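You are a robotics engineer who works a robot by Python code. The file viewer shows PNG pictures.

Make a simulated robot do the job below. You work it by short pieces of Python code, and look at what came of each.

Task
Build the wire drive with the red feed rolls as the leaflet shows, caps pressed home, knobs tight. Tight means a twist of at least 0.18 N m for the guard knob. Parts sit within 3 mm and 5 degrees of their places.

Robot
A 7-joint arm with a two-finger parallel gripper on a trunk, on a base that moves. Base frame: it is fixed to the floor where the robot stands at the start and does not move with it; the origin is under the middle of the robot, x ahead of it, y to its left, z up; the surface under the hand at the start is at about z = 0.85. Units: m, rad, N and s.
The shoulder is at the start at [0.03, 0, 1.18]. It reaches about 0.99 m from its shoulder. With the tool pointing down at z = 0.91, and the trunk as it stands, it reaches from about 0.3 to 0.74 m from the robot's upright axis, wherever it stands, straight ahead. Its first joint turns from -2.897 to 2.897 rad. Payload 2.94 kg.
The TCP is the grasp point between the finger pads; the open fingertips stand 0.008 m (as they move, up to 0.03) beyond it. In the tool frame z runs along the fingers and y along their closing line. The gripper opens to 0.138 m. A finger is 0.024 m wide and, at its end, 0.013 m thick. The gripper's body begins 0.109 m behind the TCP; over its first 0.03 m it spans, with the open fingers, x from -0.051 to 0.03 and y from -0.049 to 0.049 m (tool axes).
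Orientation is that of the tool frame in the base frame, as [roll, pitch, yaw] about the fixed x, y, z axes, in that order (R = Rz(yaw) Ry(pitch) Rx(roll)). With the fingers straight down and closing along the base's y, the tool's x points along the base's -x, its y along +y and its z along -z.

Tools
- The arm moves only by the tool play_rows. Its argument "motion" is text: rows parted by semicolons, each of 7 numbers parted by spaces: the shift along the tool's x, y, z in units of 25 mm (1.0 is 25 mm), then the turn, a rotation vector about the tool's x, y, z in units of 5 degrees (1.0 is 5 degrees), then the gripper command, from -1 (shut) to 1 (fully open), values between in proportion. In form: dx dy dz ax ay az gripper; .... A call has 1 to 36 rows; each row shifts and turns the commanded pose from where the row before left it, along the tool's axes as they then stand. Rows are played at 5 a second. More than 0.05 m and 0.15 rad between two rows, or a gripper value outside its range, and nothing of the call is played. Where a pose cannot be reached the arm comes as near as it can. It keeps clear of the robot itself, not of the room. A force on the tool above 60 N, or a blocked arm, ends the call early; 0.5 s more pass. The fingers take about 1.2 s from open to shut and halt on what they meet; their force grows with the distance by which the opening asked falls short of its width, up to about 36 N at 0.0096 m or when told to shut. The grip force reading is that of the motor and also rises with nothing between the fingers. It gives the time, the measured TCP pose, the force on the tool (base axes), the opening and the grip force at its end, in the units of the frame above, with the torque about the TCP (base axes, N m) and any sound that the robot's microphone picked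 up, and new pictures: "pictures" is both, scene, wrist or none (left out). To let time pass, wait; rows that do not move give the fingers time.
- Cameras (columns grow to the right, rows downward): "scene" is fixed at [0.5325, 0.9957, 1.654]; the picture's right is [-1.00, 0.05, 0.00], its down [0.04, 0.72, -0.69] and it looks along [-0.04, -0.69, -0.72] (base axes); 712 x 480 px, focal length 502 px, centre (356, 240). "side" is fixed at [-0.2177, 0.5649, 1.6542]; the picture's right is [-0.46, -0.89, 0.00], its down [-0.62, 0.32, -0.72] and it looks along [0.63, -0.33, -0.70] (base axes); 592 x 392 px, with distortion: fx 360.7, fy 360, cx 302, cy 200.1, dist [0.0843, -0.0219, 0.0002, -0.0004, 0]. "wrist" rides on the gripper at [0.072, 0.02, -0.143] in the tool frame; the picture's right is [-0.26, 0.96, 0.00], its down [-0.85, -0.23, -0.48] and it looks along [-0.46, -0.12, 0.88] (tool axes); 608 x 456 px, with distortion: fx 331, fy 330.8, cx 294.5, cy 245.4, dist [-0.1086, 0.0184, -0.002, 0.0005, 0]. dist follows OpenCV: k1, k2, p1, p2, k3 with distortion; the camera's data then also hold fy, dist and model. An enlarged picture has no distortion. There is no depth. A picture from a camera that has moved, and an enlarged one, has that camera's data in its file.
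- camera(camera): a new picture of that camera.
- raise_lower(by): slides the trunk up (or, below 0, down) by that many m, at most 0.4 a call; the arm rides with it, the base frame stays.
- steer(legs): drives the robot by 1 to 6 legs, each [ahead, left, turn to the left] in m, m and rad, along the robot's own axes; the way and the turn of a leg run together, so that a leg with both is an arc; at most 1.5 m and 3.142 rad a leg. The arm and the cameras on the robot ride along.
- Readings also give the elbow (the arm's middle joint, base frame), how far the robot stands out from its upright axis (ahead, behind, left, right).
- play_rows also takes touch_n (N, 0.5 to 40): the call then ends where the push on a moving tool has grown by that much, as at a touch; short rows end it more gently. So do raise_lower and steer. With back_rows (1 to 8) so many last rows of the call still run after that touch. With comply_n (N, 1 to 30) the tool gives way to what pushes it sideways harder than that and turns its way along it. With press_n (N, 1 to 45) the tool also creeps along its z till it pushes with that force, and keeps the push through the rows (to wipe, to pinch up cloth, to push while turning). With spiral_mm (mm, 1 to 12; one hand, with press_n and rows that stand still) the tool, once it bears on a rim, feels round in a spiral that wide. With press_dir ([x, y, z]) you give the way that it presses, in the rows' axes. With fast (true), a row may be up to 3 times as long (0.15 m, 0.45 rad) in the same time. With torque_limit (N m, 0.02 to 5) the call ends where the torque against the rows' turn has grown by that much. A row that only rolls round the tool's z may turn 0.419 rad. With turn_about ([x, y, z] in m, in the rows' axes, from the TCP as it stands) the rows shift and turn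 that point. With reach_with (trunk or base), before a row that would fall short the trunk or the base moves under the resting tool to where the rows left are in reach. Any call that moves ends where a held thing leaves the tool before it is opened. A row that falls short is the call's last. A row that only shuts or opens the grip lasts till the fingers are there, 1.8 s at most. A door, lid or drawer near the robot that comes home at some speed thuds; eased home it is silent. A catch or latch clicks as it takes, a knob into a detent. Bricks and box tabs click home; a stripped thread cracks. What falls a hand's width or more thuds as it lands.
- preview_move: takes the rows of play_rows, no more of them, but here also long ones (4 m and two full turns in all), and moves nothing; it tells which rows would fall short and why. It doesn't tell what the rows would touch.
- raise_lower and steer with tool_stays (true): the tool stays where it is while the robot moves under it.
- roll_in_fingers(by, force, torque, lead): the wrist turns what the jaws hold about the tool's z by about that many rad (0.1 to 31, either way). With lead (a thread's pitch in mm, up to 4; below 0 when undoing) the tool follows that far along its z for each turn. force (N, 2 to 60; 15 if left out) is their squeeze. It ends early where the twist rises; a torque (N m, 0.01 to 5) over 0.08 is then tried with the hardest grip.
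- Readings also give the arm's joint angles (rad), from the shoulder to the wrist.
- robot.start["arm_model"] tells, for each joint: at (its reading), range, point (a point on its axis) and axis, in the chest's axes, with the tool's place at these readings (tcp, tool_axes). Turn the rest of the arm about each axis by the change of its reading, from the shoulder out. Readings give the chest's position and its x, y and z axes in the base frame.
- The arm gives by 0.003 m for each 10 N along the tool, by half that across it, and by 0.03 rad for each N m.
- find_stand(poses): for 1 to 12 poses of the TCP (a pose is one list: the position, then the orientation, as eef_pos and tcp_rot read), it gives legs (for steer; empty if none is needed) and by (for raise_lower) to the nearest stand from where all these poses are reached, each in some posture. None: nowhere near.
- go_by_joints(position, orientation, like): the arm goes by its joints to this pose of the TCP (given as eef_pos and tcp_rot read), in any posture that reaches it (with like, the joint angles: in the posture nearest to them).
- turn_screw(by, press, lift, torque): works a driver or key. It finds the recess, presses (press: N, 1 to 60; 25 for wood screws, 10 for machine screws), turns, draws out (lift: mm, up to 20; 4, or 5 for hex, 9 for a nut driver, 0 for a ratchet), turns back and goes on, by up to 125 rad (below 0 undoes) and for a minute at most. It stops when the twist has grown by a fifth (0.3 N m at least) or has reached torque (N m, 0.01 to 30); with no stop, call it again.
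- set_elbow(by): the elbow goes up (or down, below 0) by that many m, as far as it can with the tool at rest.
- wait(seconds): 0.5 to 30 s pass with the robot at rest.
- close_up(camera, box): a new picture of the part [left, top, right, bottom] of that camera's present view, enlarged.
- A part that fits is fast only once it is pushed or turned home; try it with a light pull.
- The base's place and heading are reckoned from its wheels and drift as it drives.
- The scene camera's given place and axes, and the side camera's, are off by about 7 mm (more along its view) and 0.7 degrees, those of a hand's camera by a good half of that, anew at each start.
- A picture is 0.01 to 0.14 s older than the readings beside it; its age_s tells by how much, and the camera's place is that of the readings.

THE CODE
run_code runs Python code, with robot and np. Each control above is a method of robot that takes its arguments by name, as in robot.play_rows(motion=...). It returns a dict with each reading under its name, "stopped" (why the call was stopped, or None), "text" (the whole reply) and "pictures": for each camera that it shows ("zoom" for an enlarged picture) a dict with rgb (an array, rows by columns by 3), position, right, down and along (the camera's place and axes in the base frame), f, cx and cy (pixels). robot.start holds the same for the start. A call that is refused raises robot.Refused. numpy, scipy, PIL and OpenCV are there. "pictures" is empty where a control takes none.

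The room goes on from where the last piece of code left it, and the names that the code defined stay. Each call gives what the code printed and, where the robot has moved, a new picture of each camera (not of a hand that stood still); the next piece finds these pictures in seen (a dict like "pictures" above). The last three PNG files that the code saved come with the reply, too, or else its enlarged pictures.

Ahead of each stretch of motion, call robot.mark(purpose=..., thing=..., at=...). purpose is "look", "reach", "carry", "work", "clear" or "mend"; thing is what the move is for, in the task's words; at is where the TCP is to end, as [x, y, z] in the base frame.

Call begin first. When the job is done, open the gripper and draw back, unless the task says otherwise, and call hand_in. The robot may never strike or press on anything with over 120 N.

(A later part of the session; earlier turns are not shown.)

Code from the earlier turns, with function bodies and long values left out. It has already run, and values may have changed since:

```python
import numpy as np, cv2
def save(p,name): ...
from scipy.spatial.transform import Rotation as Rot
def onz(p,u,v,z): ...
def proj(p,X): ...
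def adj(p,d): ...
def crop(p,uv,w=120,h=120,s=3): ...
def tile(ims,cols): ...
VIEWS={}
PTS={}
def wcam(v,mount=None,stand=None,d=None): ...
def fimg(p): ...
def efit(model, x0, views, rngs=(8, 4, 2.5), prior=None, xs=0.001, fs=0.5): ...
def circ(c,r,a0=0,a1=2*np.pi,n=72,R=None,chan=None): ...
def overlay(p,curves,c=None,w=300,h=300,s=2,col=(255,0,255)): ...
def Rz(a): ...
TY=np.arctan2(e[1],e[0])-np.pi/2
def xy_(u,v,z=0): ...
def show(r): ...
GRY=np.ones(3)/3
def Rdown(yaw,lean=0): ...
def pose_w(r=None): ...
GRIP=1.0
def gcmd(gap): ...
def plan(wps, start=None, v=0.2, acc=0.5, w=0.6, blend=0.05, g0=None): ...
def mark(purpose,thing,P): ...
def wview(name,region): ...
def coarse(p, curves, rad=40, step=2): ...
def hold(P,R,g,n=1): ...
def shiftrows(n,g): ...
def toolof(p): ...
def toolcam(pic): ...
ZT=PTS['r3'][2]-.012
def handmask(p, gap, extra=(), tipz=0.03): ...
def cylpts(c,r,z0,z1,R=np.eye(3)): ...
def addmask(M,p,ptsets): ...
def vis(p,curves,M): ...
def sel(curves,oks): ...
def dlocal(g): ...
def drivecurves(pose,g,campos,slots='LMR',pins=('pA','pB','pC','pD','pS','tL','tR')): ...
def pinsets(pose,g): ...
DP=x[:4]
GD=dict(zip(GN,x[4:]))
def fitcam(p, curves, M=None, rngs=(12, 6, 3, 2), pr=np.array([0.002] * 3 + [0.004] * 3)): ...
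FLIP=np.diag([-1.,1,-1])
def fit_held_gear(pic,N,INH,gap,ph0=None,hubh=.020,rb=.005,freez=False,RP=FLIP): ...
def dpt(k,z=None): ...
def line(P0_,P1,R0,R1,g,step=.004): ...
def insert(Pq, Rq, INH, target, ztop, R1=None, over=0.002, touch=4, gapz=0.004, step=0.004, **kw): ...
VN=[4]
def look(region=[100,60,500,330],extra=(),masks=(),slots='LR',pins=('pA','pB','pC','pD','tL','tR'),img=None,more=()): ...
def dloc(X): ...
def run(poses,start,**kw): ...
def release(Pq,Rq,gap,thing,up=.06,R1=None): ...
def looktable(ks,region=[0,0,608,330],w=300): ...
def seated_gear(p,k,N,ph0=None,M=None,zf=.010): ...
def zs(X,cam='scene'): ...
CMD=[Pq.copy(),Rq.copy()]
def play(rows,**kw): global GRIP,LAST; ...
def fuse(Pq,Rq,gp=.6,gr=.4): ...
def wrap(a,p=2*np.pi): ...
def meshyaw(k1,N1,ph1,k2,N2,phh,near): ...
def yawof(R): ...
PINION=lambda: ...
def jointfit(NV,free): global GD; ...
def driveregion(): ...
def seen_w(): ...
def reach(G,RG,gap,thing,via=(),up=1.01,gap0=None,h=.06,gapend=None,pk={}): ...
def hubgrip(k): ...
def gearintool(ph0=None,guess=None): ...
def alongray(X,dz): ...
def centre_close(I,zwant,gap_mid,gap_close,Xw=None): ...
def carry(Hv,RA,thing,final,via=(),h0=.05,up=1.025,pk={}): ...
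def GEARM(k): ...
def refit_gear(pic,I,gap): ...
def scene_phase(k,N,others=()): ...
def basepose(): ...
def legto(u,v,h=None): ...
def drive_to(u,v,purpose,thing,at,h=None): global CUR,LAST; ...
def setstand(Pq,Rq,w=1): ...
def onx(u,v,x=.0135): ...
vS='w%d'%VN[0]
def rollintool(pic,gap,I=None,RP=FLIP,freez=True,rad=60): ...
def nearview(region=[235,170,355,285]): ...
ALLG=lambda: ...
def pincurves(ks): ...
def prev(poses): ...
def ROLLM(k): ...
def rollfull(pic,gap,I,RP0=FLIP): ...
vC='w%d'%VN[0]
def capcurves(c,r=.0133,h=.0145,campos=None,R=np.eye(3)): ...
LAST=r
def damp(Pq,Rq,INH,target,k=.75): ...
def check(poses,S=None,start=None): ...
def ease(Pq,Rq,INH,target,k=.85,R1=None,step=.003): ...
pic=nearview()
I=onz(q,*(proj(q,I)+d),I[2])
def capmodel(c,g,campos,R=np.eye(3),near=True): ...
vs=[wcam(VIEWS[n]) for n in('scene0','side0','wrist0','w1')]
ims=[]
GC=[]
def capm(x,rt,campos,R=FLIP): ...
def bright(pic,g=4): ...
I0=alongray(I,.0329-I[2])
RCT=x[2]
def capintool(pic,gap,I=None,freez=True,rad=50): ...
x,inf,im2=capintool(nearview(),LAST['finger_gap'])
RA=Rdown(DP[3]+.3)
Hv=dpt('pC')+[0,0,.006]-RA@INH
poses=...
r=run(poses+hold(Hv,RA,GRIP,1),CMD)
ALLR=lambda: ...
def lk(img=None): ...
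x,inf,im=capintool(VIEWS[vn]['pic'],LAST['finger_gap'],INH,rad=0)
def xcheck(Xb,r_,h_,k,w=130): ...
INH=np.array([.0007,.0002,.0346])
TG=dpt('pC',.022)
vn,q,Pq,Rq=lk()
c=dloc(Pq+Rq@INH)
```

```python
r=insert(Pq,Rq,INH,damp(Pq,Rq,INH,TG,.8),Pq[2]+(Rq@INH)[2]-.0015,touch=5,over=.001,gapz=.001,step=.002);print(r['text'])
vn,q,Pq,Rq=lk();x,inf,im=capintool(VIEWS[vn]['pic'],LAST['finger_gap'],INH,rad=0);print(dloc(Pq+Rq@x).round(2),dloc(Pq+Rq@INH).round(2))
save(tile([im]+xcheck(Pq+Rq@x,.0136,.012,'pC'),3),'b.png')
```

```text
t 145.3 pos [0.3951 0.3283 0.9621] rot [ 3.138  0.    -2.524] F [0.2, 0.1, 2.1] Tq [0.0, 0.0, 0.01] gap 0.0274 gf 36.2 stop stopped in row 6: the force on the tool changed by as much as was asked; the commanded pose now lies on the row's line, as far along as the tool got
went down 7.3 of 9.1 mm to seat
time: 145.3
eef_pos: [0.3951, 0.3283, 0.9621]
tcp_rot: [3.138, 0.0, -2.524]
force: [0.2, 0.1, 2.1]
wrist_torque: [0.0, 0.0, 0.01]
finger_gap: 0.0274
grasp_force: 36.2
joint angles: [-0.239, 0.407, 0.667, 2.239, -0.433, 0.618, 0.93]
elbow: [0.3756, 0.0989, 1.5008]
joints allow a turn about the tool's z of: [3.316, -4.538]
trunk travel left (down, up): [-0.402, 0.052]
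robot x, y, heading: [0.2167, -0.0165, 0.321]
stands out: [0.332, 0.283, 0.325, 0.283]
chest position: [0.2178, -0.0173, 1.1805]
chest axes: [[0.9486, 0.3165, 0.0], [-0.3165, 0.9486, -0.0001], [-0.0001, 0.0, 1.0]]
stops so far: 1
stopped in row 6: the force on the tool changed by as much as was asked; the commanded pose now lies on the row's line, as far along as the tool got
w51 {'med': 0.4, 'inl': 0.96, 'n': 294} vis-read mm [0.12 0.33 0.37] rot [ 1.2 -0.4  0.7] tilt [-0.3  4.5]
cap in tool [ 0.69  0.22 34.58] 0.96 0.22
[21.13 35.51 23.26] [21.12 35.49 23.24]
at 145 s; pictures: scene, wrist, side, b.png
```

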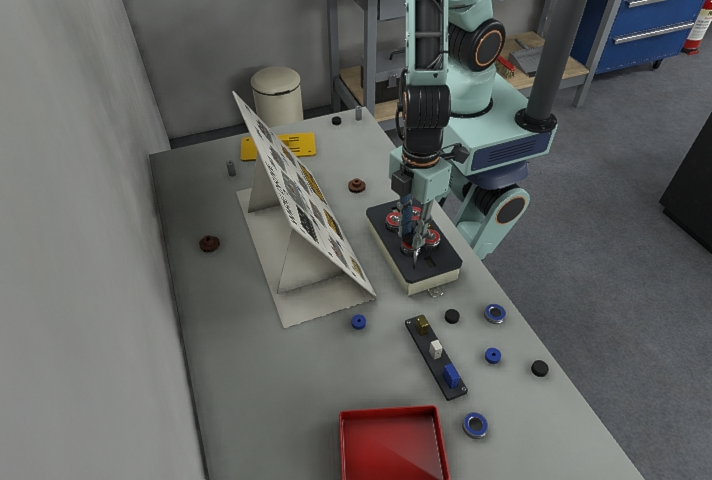

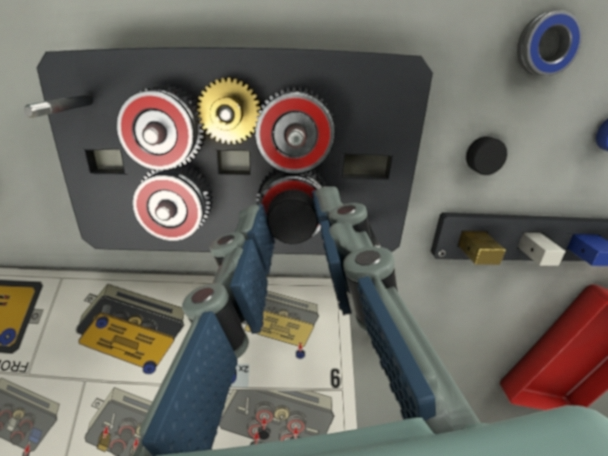

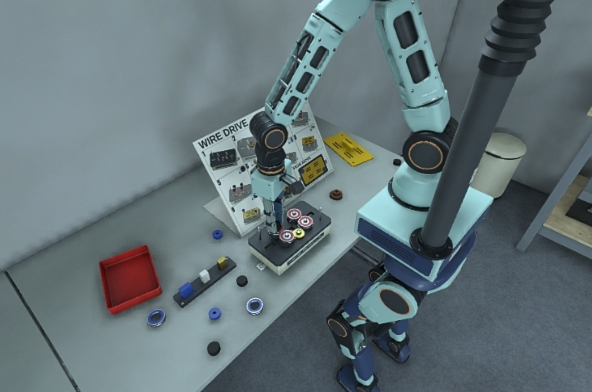

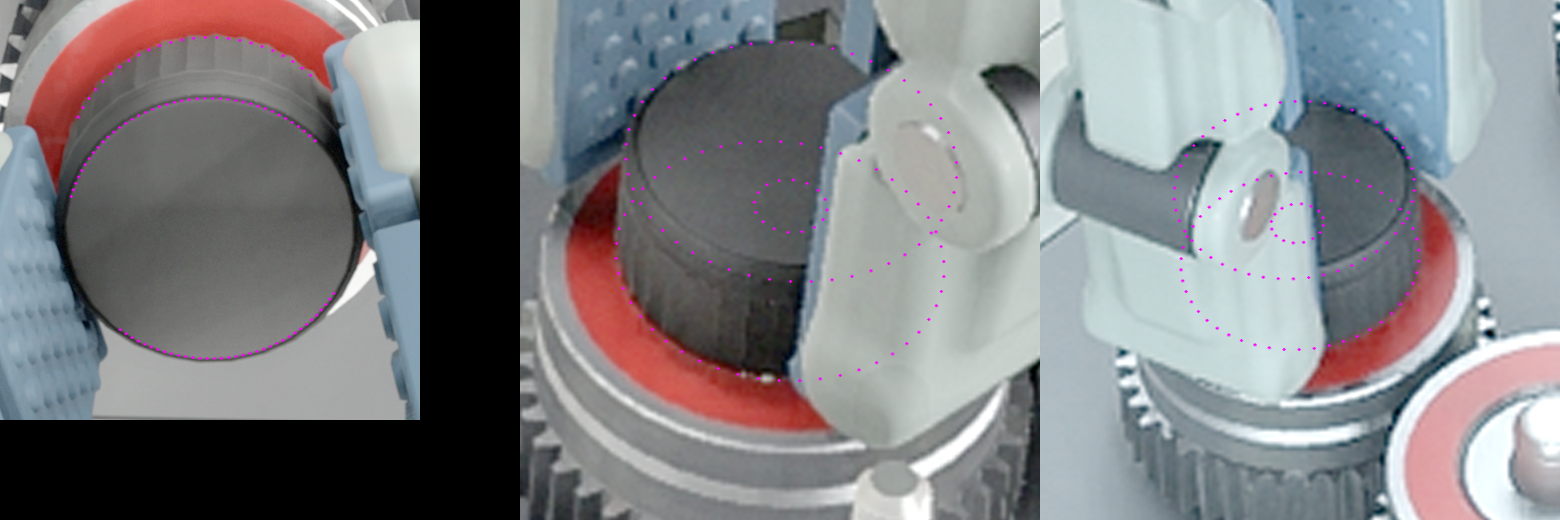

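```python
mark('work','cap',Pq-[0,0,.0013])
z0=LAST['eef_pos'][2];r=play(shiftrows(5,GRIP),press_n=22);print(r['text'])
vn,q,Pq,Rq=lk();x,inf,im=capintool(VIEWS[vn]['pic'],LAST['finger_gap'],INH,rad=0);print(dloc(Pq+Rq@x).round(2),dloc(Pq+Rq@INH).round(2))
save(tile([im]+xcheck(Pq+Rq@x,.0136,.012,'pC'),3),'b.png')
```

```text
time: 146.6
eef_pos: [0.3951, 0.3298, 0.9616]
tcp_rot: [3.136, 0.006, -2.52]
force: [-2.8, 0.6, 20.9]
mean force: [-2.38, 1.29, 16.5]
wrist_torque: [0.01, 0.04, 0.07]
finger_gap: 0.0274
grasp_force: 36.3
joint angles: [-0.243, 0.414, 0.661, 2.239, -0.44, 0.609, 0.932]
elbow: [0.3769, 0.1005, 1.4983]
joints allow a turn about the tool's z of: [3.316, -4.538]
trunk travel left (down, up): [-0.402, 0.052]
robot x, y, heading: [0.2167, -0.0165, 0.321]
stands out: [0.332, 0.283, 0.325, 0.283]
chest position: [0.2158, -0.0179, 1.1814]
chest axes: [[0.9486, 0.3166, 0.0012], [-0.3166, 0.9486, 0.0008], [-0.0009, -0.0012, 1.0]]
heard: snap
stops so far: 1
w52 {'med': 0.37, 'inl': 0.94, 'n': 295} vis-read mm [ 0.05 -0.85 -0.83] rot [ 0.4  2.7 -0.5] tilt [1.6 8.4]
cap in tool [ 0.68  0.23 34.25] 0.92 0.23
[21.22 35.98 21.89] [21.21 35.95 21.54]
at 147 s; pictures: scene, wrist, side, b.png
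```

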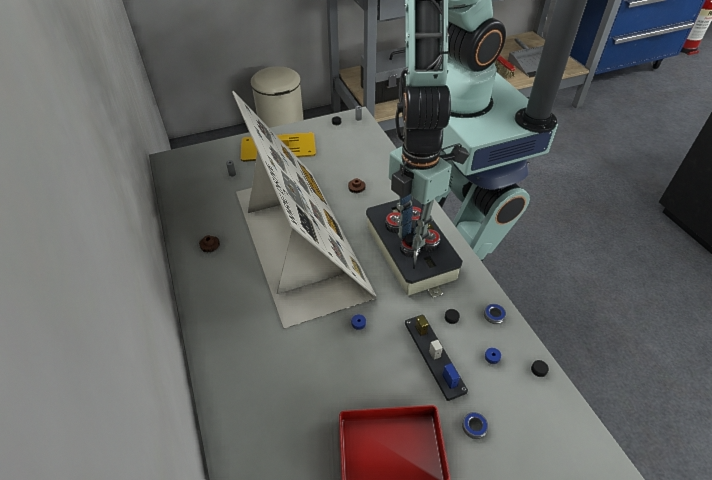

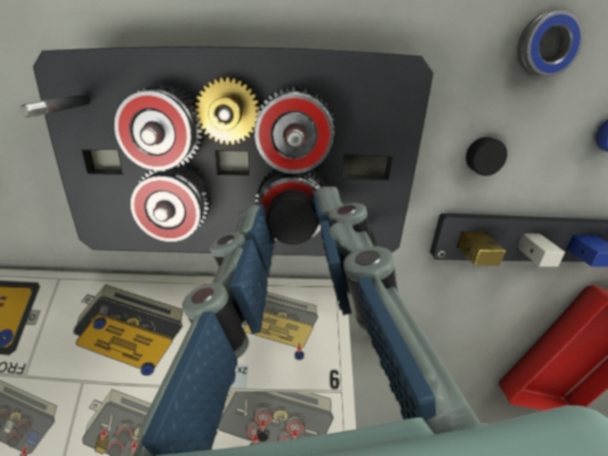

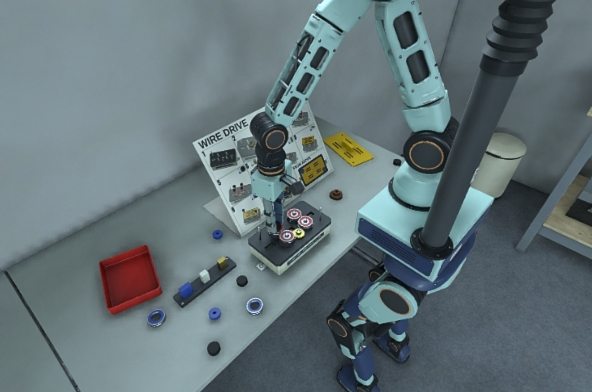

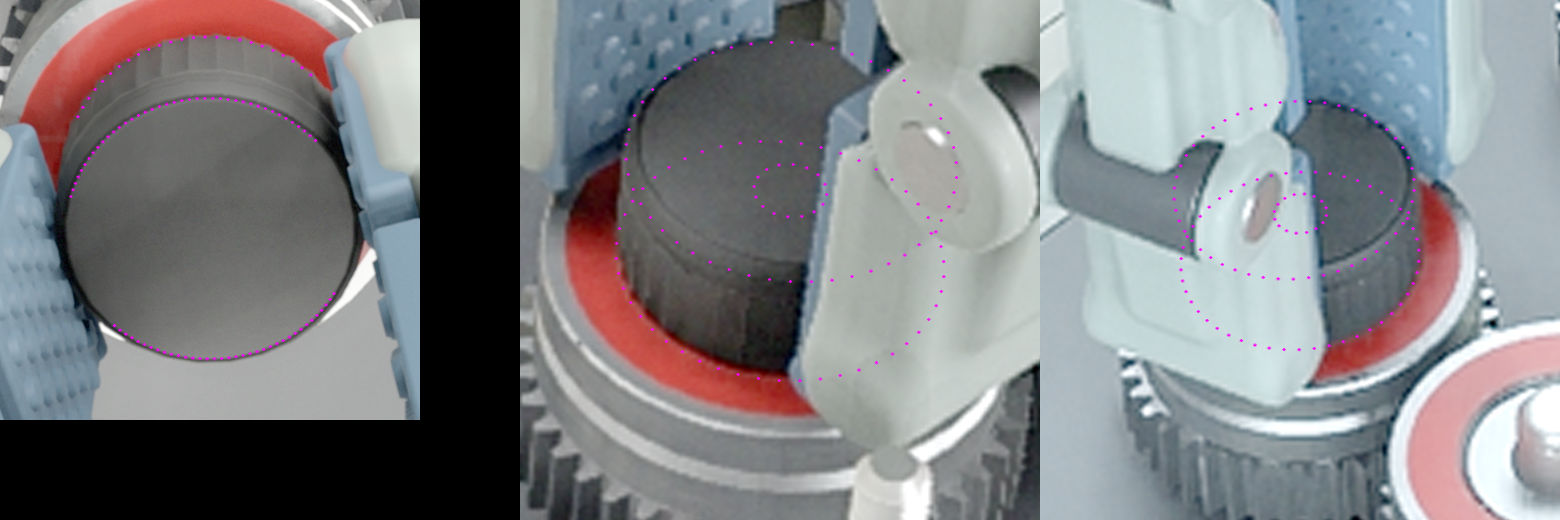

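```python
def up(mm,n=2): return play([np.r_[0,0,-mm/25/n,0,0,0,GRIP]]*n)
r=up(5.0);show(r);F1=r['force'][2]
d=np.clip((F1+4.5)*.3,0.5,3.5);r=up(d,1);show(r);print(d,r['text'])
```

```text
t 147.1 pos [0.3952 0.3298 0.9615] rot [ 3.136e+00  2.000e-03 -2.523e+00] F [-2.7, 1.4, 7.5] Tq [0.06, 0.11, 0.04] gap 0.0274 gf 36.2 stop None
t 147.5 pos [0.3952 0.3297 0.9615] rot [ 3.133  0.004 -2.524] F [-1.8, 5.2, -4.5] Tq [0.21, 0.05, -0.01] gap 0.0274 gf 34.8 stop None
3.5 time: 147.5
eef_pos: [0.3952, 0.3297, 0.9615]
tcp_rot: [3.133, 0.004, -2.524]
force: [-1.8, 5.2, -4.5]
wrist_torque: [0.21, 0.05, -0.01]
finger_gap: 0.0274
grasp_force: 34.8
joint angles: [-0.236, 0.407, 0.665, 2.244, -0.431, 0.606, 0.925]
elbow: [0.3741, 0.0975, 1.5014]
joints allow a turn about the tool's z of: [3.316, -4.538]
trunk travel left (down, up): [-0.402, 0.052]
robot x, y, heading: [0.2167, -0.0165, 0.321]
stands out: [0.332, 0.283, 0.325, 0.283]
chest position: [0.2176, -0.0158, 1.181]
chest axes: [[0.9486, 0.3166, -0.0002], [-0.3166, 0.9486, -0.0008], [0.0, 0.0008, 1.0]]
stops so far: 1
at 148 s; pictures: scene, wrist, side
```

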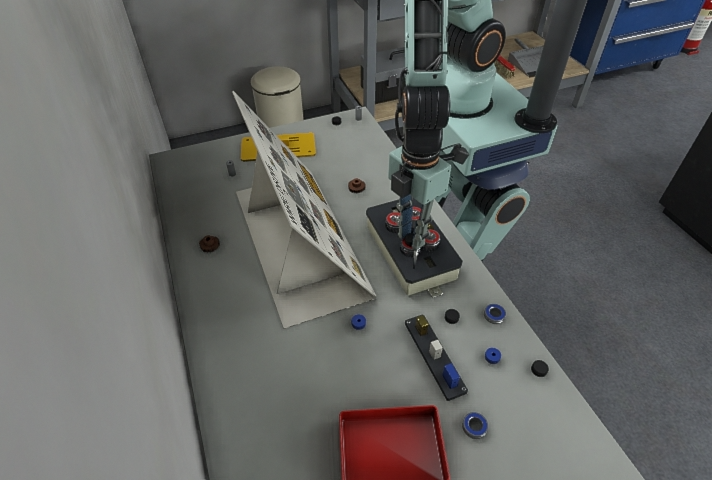

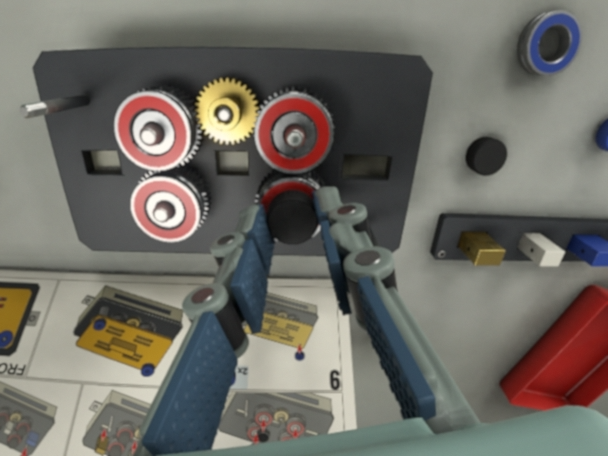

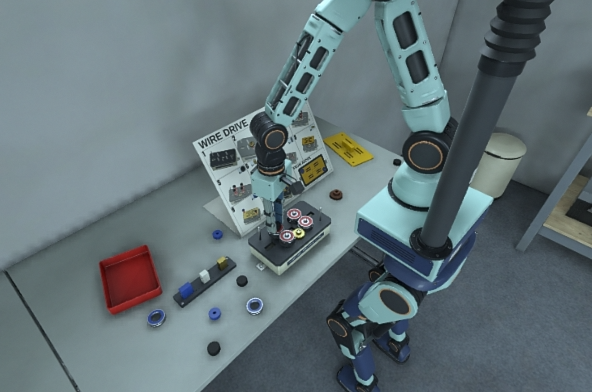

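```python
r=release(CMD[0],CMD[1],.040,'cap');show(r)
Pm,Rm=pose_w();CMD[0]=Pm;fuse(Pm,Rm,gp=1,gr=.3)
r=run(plan([(np.r_[CMD[0][:2],1.02],Rdown(DP[3]+.3),gcmd(.044))],start=CMD,acc=.4),CMD)
Rsave=CMD[1].copy();_,ab0=basepose()
drive_to(.08,-.065,'reach','cap',np.r_[PTS['c3'][:2],.883])
_,ab1=basepose();CMD[1]=Rz(ab1-ab0)@Rsave
vn,q,Pq,Rq=look(driveregion(),masks=ALLG()+ALLR(),slots='LMR',pins=('tL','tR'),img='a.png');setstand(Pq,Rq);fuse(Pq,Rq,gp=1,gr=.3)
```

```text
t 148.5 pos [0.395  0.3276 0.9601] rot [ 3.133e+00  3.000e-03 -2.523e+00] F [-0.8, -0.9, -0.4] Tq [0.04, 0.02, -0.02] gap 0.0399 gf 0.1 stop None
actual-cmd [0. 0. 0.] [ 7.7  2.  -1.7]
t 149.8 pos [0.395  0.3303 1.0214] rot [-3.138 -0.005 -2.521] F [0.5, 0.2, 0.7] Tq [-0.02, 0.05, 0.0] gap 0.044 gf 0.1 stop None
 rows 4 err mm [-0.03  2.7   1.4 ] rot err [-5.9  1.9 -0.5] elbow [ 0.35  -0.051  1.522] J [-0.145, 0.269, 0.763, 2.192, -0.264, 0.775, 0.784]
cmd rides [ 2.1 -3.6 -0.7] [2.1 1.5 5.5]
time: 151.3
eef_pos: [0.2712, 0.3127, 1.0207]
tcp_rot: [-3.139, 0.0, -2.529]
force: [0.1, 0.5, 0.9]
wrist_torque: [-0.01, 0.01, -0.01]
finger_gap: 0.044
grasp_force: 0.1
joint angles: [-0.148, 0.269, 0.761, 2.194, -0.269, 0.773, 0.789]
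elbow: [0.2188, 0.0493, 1.5228]
trunk travel left (down, up): [-0.401, 0.052]
robot x, y, heading: [0.0939, -0.0345, 0.318]
stands out: [0.331, 0.283, 0.327, 0.283]
chest position: [0.0921, -0.0321, 1.1808]
chest axes: [[0.9506, 0.3105, 0.0003], [-0.3105, 0.9506, 0.0], [-0.0003, -0.0001, 1.0]]
stops so far: 1
base [ 0.082 -0.069  0.   ] -0.005878173149733934
w53 {'med': 0.29, 'inl': 0.89, 'n': 264} vis-read mm [-2.02 -0.36  0.23] rot [-0.8  1.4  1.2] tilt [-0.8 -2.8]
stand [ 0.0015 -0.0032  0.0118]
actual-cmd [-2.02 -0.36  0.23] [-3.  -0.2 -4.3]
at 151 s; pictures: scene, wrist, side, a.png
```

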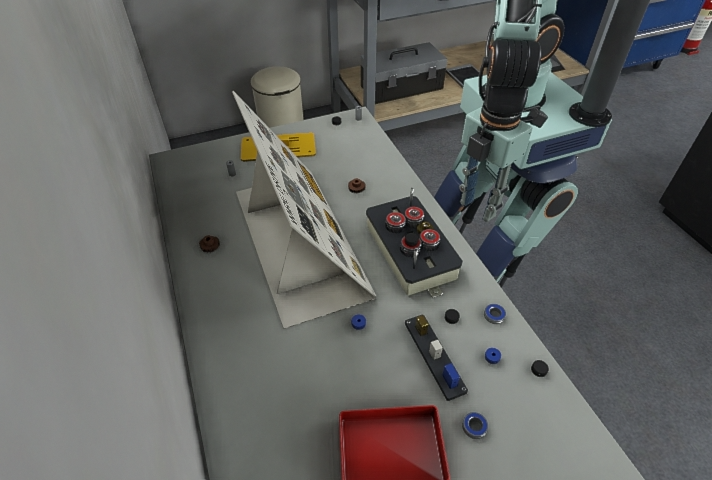

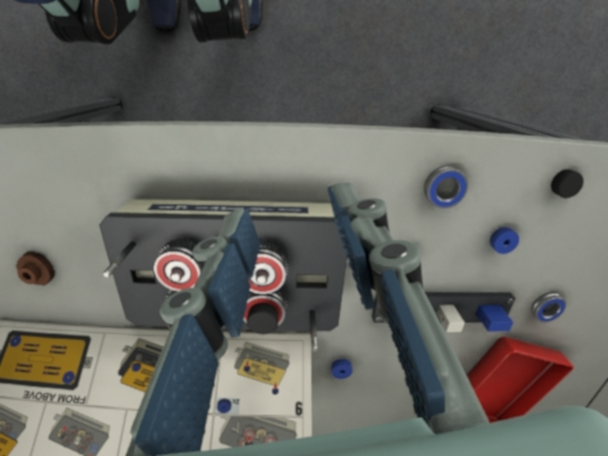

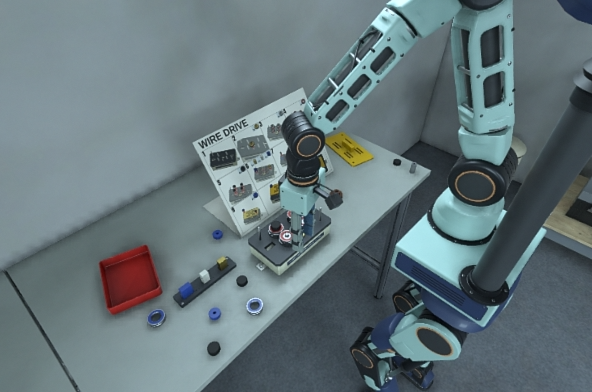

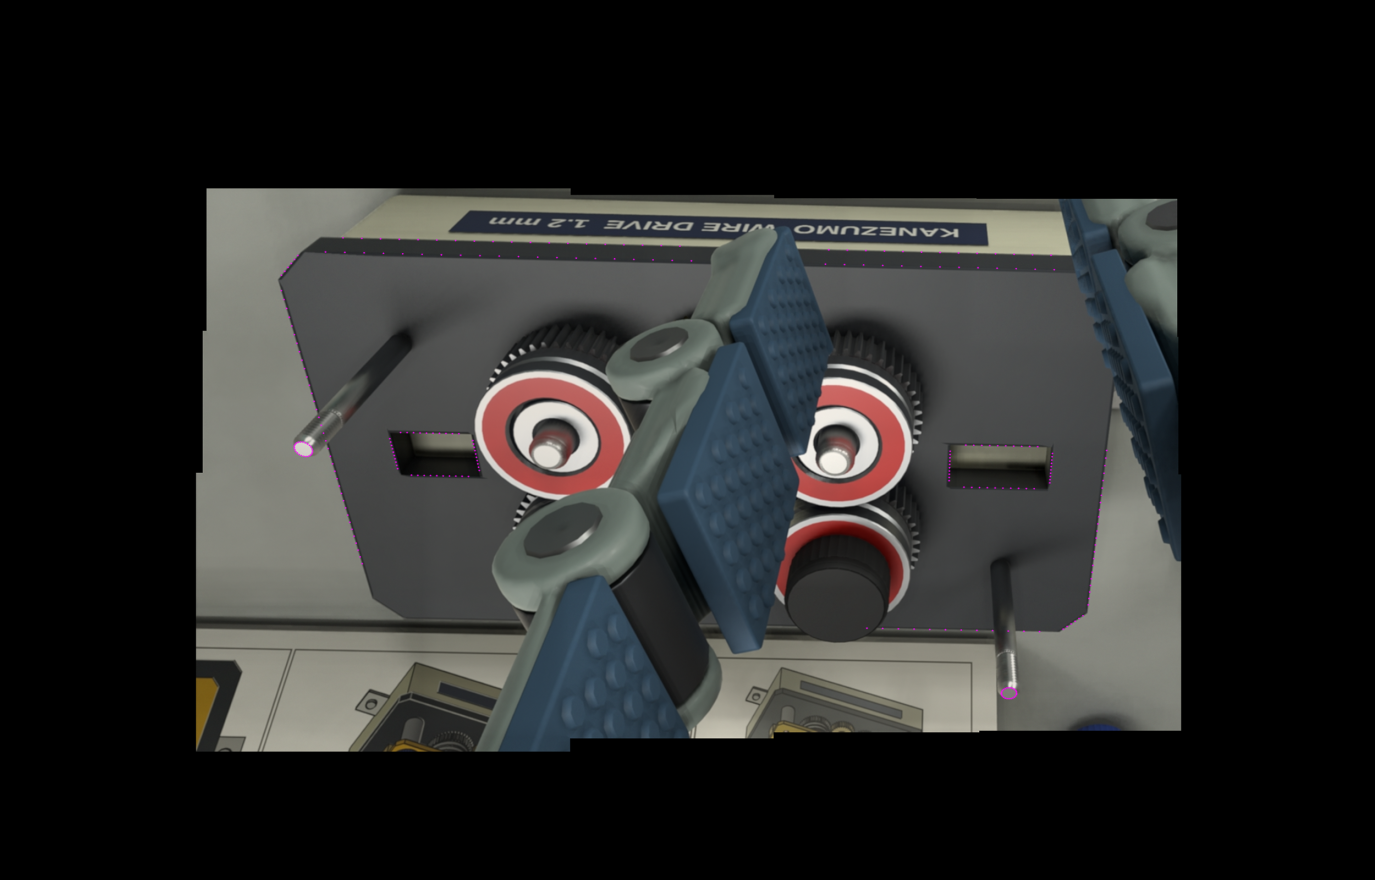

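```python
CAPS=['pC']
def CAPM(): return [cylpts(dpt(k,0),.0145,.02,.036) for k in CAPS]
def lk(img=None): return look(driveregion(),extra=[cylpts(INH,.0145,-.014,0)],masks=ALLG()+ALLR()+CAPM(),slots='LMR',pins=('tL','tR'),img=img)
def cap_pick(k,yaw,wp0):
    global INH,r
    RG=Rdown(yaw);G=np.r_[PTS[k][:2],ZT+.0340]
    poses=plan(wp0+[(np.r_[G[:2],.985],RG,gcmd(.046)),(G,RG,gcmd(.042))],start=CMD,acc=.35);c=check(poses);assert c[0]>.025 and c[5]>.06
    mark('reach','cap',G);r=run(poses,CMD);assert not r['stopped']
    x,inf,im=capintool(nearview(),LAST['finger_gap'],I=[0,0,.034]);save(im,'a.png');assert inf['inl']>.7 and np.abs(x-[0,0,.034]).max()<.005
    centre_close(x,.0335,.034,.0165,np.r_[PTS[k][:2],ZT]);assert .025<LAST['finger_gap']<.029
    x,inf,im2=capintool(nearview(),LAST['finger_gap']);INH=x.copy();save(tile([im,im2],2),'a.png');assert inf['inl']>.7
def cap_set(k,yaw,via=()):
    global INH,r,vn,q,Pq,Rq
    RA=Rdown(yaw);Hv=dpt(k)+[0,0,.0055]-RA@INH;TG=dpt(k,.022)
    poses=carry(Hv,RA,'cap',TG-RA@INH,h0=1.01,via=via,up=1.012)
    r=run(poses+hold(Hv,RA,GRIP,1),CMD);assert not r['stopped']
    vn,q,Pq,Rq=lk();fuse(Pq,Rq,gr=.25);setstand(Pq,Rq)
    x,inf,im=capintool(VIEWS[vn]['pic'],LAST['finger_gap'],INH,rad=0);INH=(INH+x)/2;print(dloc(Pq+Rq@INH).round(2),dloc(TG).round(2));assert inf['inl']>.7
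    ease(Pq,Rq,INH,dpt(k)+[0,0,.0018],k=.75)
    vn,q,Pq,Rq=lk();c=dloc(Pq+Rq@INH);print(c.round(2));assert np.linalg.norm((c-dloc(TG))[:2])<1.6
    r=insert(Pq,Rq,INH,damp(Pq,Rq,INH,TG,.8),Pq[2]+(Rq@INH)[2]-.0015,touch=5,over=.001,gapz=.001,step=.002)
    vn,q,Pq,Rq=lk();x,inf,im=capintool(VIEWS[vn]['pic'],LAST['finger_gap'],INH,rad=0);c=dloc(Pq+Rq@x);print(c.round(2))
    save(tile([im]+xcheck(Pq+Rq@x,.0136,.012,k),3),'b.png');return c
def cap_press(k):
    global r,vn,q,Pq,Rq
    mark('work','cap',Pq-[0,0,.0013])
    r=play(shiftrows(5,GRIP),press_n=22);show(r);heard=[l for l in r['text'].split('\n') if 'heard' in l];print(heard)
    vn,q,Pq,Rq=lk();x,inf,im=capintool(VIEWS[vn]['pic'],LAST['finger_gap'],INH,rad=0);c=dloc(Pq+Rq@x);print(c.round(2))
    save(tile([im]+xcheck(Pq+Rq@x,.0136,.012,k),3),'c.png');assert heard and 'snap' in heard[0]
    z0=r['eef_pos'][2];r=up(r['force'][2]*.34+1.3,3);show(r);print('rose',(r['eef_pos'][2]-z0)*1000,[l for l in r['text'].split('\n') if 'heard' in l])
    CMD[0]=pose_w()[0];CAPS.append(k)
cap_pick('c3',TY+.3,[])
c=cap_set('pA',DP[3]+.3)
```

```text
rows 10 clear: hand-leaflet 0.101 at [0.461 0.327 0.883] forearm-leaflet 0.226 wall 0.435 reach 0.387..0.529 elbow out 0.108
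t 153.8 pos [0.3303 0.4608 0.8852] rot [-3.136e+00  2.000e-03 -2.522e+00] F [-0.8, -0.5, 1.0] Tq [0.03, 0.02, 0.0] gap 0.0419 gf 0.0 stop None
 rows 10 err mm [ 0.43 -1.21  1.91] rot err [-3.3 -4.9 -3.3] elbow [0.365 0.082 1.39 ] J [-0.473, 0.873, 0.522, 1.665, -0.588, 0.768, 0.97]
cap in tool [-0.49  1.71 35.4 ] 0.9 0.28
actual-cmd [ 0.62 -1.67  1.4 ] [-3.3 -4.9 -3.3]
t 154.5 pos [0.3312 0.4633 0.8815] rot [-3.136e+00  1.000e-03 -2.522e+00] F [-0.8, -0.3, -0.5] Tq [-0.01, 0.02, 0.02] gap 0.028 gf 35.3 stop None
cap in tool [ 0.52  0.25 32.  ] 0.91 0.22
rows 11 clear: hand-leaflet 0.101 at [0.461 0.327 0.885] forearm-leaflet 0.228 wall 0.435 reach 0.418..0.532 elbow out 0.156
t 157.1 pos [0.355  0.3155 0.9708] rot [-3.136e+00  2.000e-03 -2.522e+00] F [-0.5, -0.3, -0.5] Tq [0.03, -0.03, -0.04] gap 0.028 gf 36.3 stop None
 rows 12 err mm [-2.19 -0.38 -1.22] rot err [-3.3 -4.9 -0.5] elbow [ 0.292 -0.024  1.488] J [-0.115, 0.478, 0.63, 2.086, -0.438, 0.709, 0.728]
w56 {'med': 0.13, 'inl': 0.98, 'n': 238} vis-read mm [ 0.36 -0.16 -1.18] rot [-0.1  2.8  2.2] tilt [ 0.9 -3.9]
actual-cmd [-1.83 -0.53 -2.4 ] [-3.4 -2.1  1.8]
stand [ 0.0017 -0.0034  0.0128]
cap in tool [ 0.42  0.23 32.19] 0.92 0.2
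[-22.64  35.68  32.9 ] [-20.81  35.71  22.  ]
t 157.7 pos [0.3583 0.3167 0.9692] rot [-3.136e+00  1.000e-03 -2.522e+00] F [0.3, 0.3, -0.9] Tq [0.0, 0.0, -0.03] gap 0.028 gf 36.2 stop None
w57 {'med': 0.2, 'inl': 1.0, 'n': 241} vis-read mm [-0.95 -0.12 -0.45] rot [0.6 2.5 1.5] tilt [ 0.5 -3.7]
[-20.21  36.17  32.03]
t 159.9 pos [0.3565 0.3164 0.9598] rot [-3.136e+00  2.000e-03 -2.522e+00] F [0.6, 0.3, 0.9] Tq [0.03, 0.0, 0.01] gap 0.028 gf 35.6 stop stopped in row 7: the force on the tool changed by as much as was asked; the commanded pose now lies on the row's line, as far along as the tool got
went down 9.4 of 10.0 mm to seat
w58 {'med': 0.88, 'inl': 0.62, 'n': 207} vis-read mm [ 2.09 -2.95  2.23] rot [29.3 11.2  3.2] tilt [ 2.4 26.6]
cap in tool [ 0.58  0.28 31.83] 0.98 0.18
[-20.12  33.75  25.59]
at 160 s; pictures: scene, wrist, side, a.png, b.png
```

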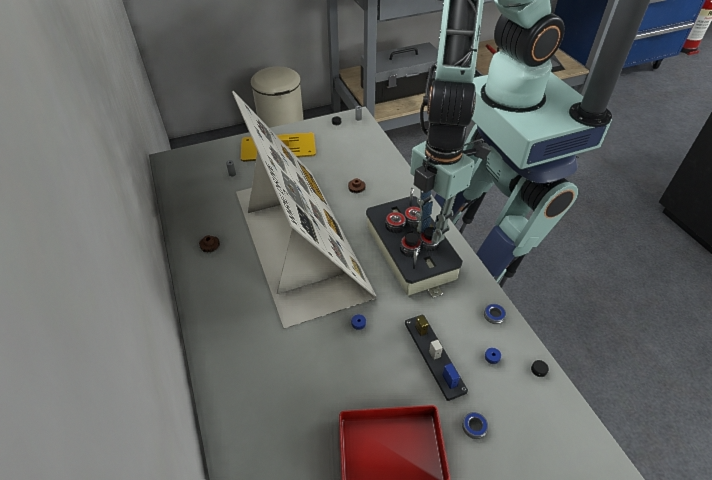

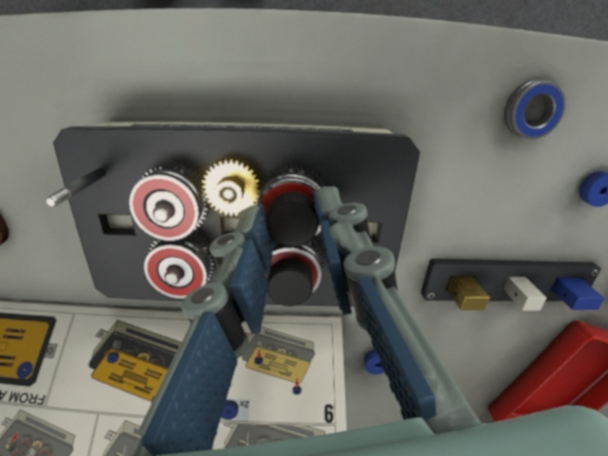

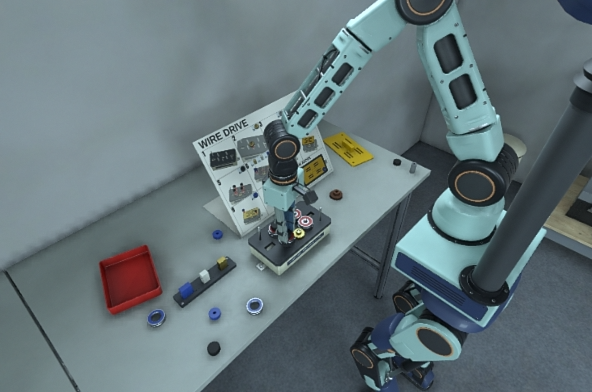

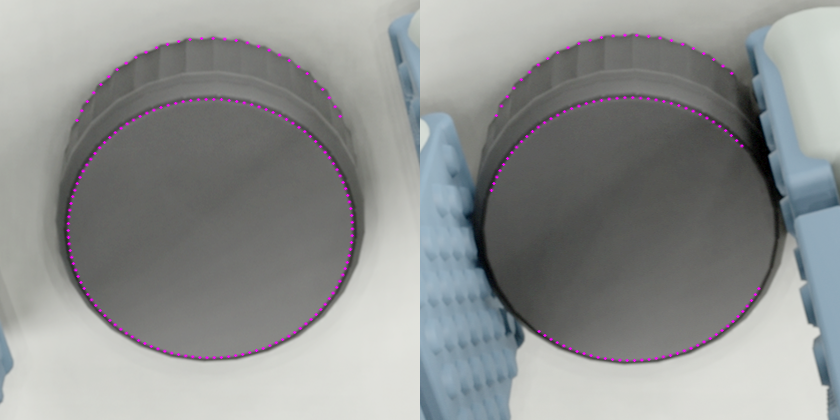

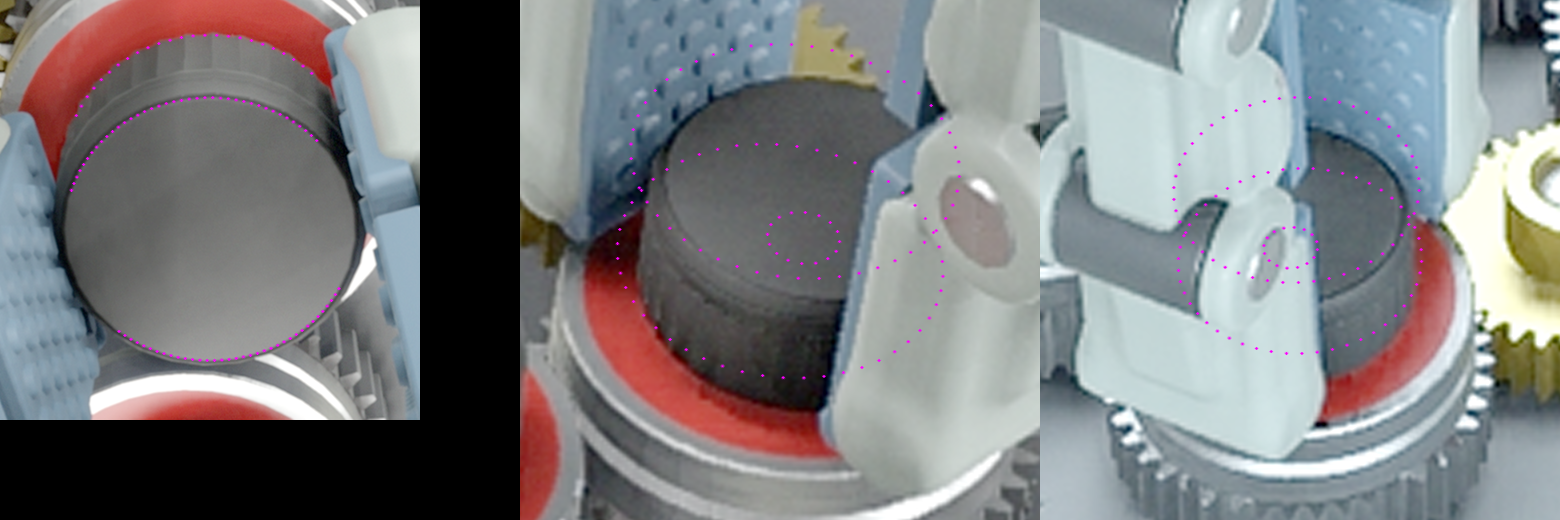

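```python
def bestfit(p,curves,M):
    best=None
    for rn,pr in(((16,8,4,2),1),((8,5,3,2),.3),((24,12,6,3,2),.15),((12,12,6,3,2),.08),((30,16,8,4,2),.05)):
        q,d,inf,cv=fitcam(p,curves,M,rngs=rn,pr=np.array([.002]*3+[.004]*3)*pr)
        if pr<1: q,d,inf,cv=fitcam(q,curves,M,rngs=(4,3,2))
        sc=inf['inl']*inf['n']
        if best is None or sc>best[0]: best=(sc,q,inf,cv)
        if inf['inl']>.93 and inf['med']<.45: break
    return best[1:]
def look(region=[100,60,500,330],extra=(),masks=(),slots='LR',pins=('pA','pB','pC','pD','tL','tR'),img=None,more=()):
    VN[0]+=1;vn='w%d'%VN[0];p=wview(vn,region);M=handmask(p,LAST['finger_gap'],extra);addmask(M,p,masks)
    q,inf,cv=bestfit(p,drivecurves(DP,GD,p['position'],slots=slots,pins=pins)+list(more),M);Pq,Rq=toolof(q);VIEWS[vn]['q']=q
    Pr,Rr=pose_w();dr=Rot.from_matrix(Rq@Rr.T).as_rotvec();print(vn,inf,'vis-read mm',((Pq-Pr)*1000).round(2),'rot',(dr*1000).round(1),'tilt',(Rz(DP[3]).T@Rq[:,2]*1000).round(1)[:2])
    if img or inf['inl']<.8:
        im=overlay(q,cv,None,w=2800,h=1800,s=1); save(cv2.resize(im,None,fx=.5,fy=.5,interpolation=cv2.INTER_AREA),img or 'bad.png')
    assert inf['inl']>.8 and np.linalg.norm(dr)<.012,'plate fit poor'
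    for n in list(VIEWS)[:-12]:
        if n.startswith('w') and n[1:].isdigit() and int(n[1:])>19 and n!=vS and n!=vC:
            VIEWS[n]['pic'].pop('_f',None);VIEWS[n]['pic'].pop('rgb',None);VIEWS[n].pop('q',None)
    return vn,q,Pq,Rq
vn,q,Pq,Rq=lk();c=dloc(Pq+Rq@INH);print(c)
assert np.linalg.norm((c-dloc(dpt('pA')))[:2])<1.0 and c[2]<24.5
cap_press('pA')
```

```text
w59 {'med': 0.95, 'inl': 0.67, 'n': 213} vis-read mm [ 1.13 -0.04  0.36] rot [ 3.   5.3 -6. ] tilt [-0.4 -0.2]
Traceback (most recent call last):
  File "code81", line 22, in <module>
    vn,q,Pq,Rq=lk();c=dloc(Pq+Rq@INH);print(c)
               ~~^^
  File "code80", line 4, in lk
    def lk(img=None): return look(driveregion(),extra=[cylpts(INH,.0145,-.014,0)],masks=ALLG()+ALLR()+CAPM(),slots='LMR',pins=('tL','tR'),img=img)
                             ~~~~^^^^^^^^^^^^^^^^^^^^^^^^^^^^^^^^^^^^^^^^^^^^^^^^^^^^^^^^^^^^^^^^^^^^^^^^^^^^^^^^^^^^^^^^^^^^^^^^^^^^^^^^^^^^^^^^^
  File "code81", line 17, in look
    assert inf['inl']>.8 and np.linalg.norm(dr)<.012,'plate fit poor'
           ^^^^^^^^^^^^^^^^^^^^^^^^^^^^^^^^^^^^^^^^^
AssertionError: plate fit poor
at 160 s; pictures: bad.png
```

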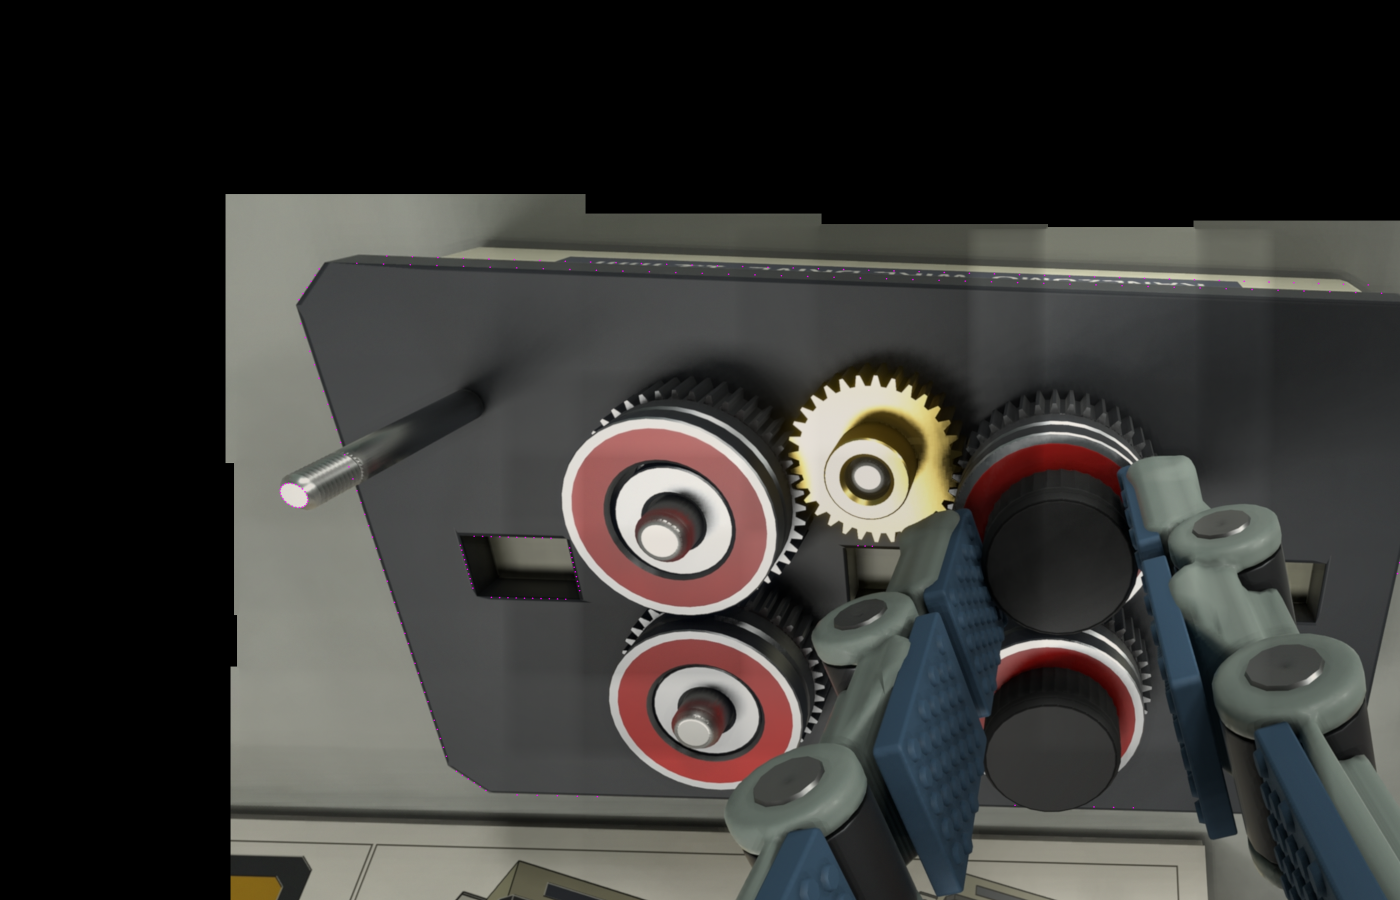

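```python
def bestfit(p,curves,M):
    best=None;rs=np.random.RandomState(0)
    starts=[np.zeros(6)]+[np.r_[a,b,0,0,0,0] for a,b in((0,.0012),(0,-.0012),(.0012,0),(-.0012,0))]+[rs.randn(6)*[.001,.001,.001,.001,.001,.003] for _ in range(20)]
    for i,d0 in enumerate(starts):
        q,d,inf,cv=fitcam(adj(p,d0),curves,M,rngs=(16,8,4,2) if i%2==0 else (9,5,3,2),pr=np.array([.002]*3+[.004]*3)*.3)
        q,d,inf,cv=fitcam(q,curves,M,rngs=(3,2));sc=inf['inl']*inf['n']
        if best is None or sc>best[0]: best=(sc,q,inf,cv)
        if inf['inl']>.93 and inf['med']<.5: break
    return best[1:]
vn,q,Pq,Rq=lk();c=dloc(Pq+Rq@INH);print(c)
assert np.linalg.norm((c-dloc(dpt('pA')))[:2])<1.0 and c[2]<24.5
cap_press('pA')
```

```text
w60 {'med': 0.17, 'inl': 0.99, 'n': 241} vis-read mm [ 0.1  -0.05  0.25] rot [0.5 3.1 1.2] tilt [ 0.8 -3.3]
[-20.99026208  36.1751178   23.33317457]
t 161.2 pos [0.3557 0.3161 0.9583] rot [-3.136  0.005 -2.52 ] F [-1.2, -2.6, 21.6] Tq [-0.07, 0.04, -0.05] gap 0.028 gf 35.7 stop None
['heard: snap']
w61 {'med': 0.12, 'inl': 0.97, 'n': 237} vis-read mm [ 1.15  0.02 -0.02] rot [ 0.9  1.7 -1.6] tilt [ 5.1 -2.4]
cap in tool [ 0.48  0.21 31.5 ] 0.98 0.24
[-20.7   35.87  22.14]
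t 162.0 pos [0.3558 0.3161 0.9582] rot [-3.138e+00  3.000e-03 -2.520e+00] F [0.0, 1.9, -1.5] Tq [0.04, -0.06, -0.01] gap 0.028 gf 35.8 stop None
rose -0.09999999999998899 []
at 162 s; pictures: scene, wrist, side, c.png
```

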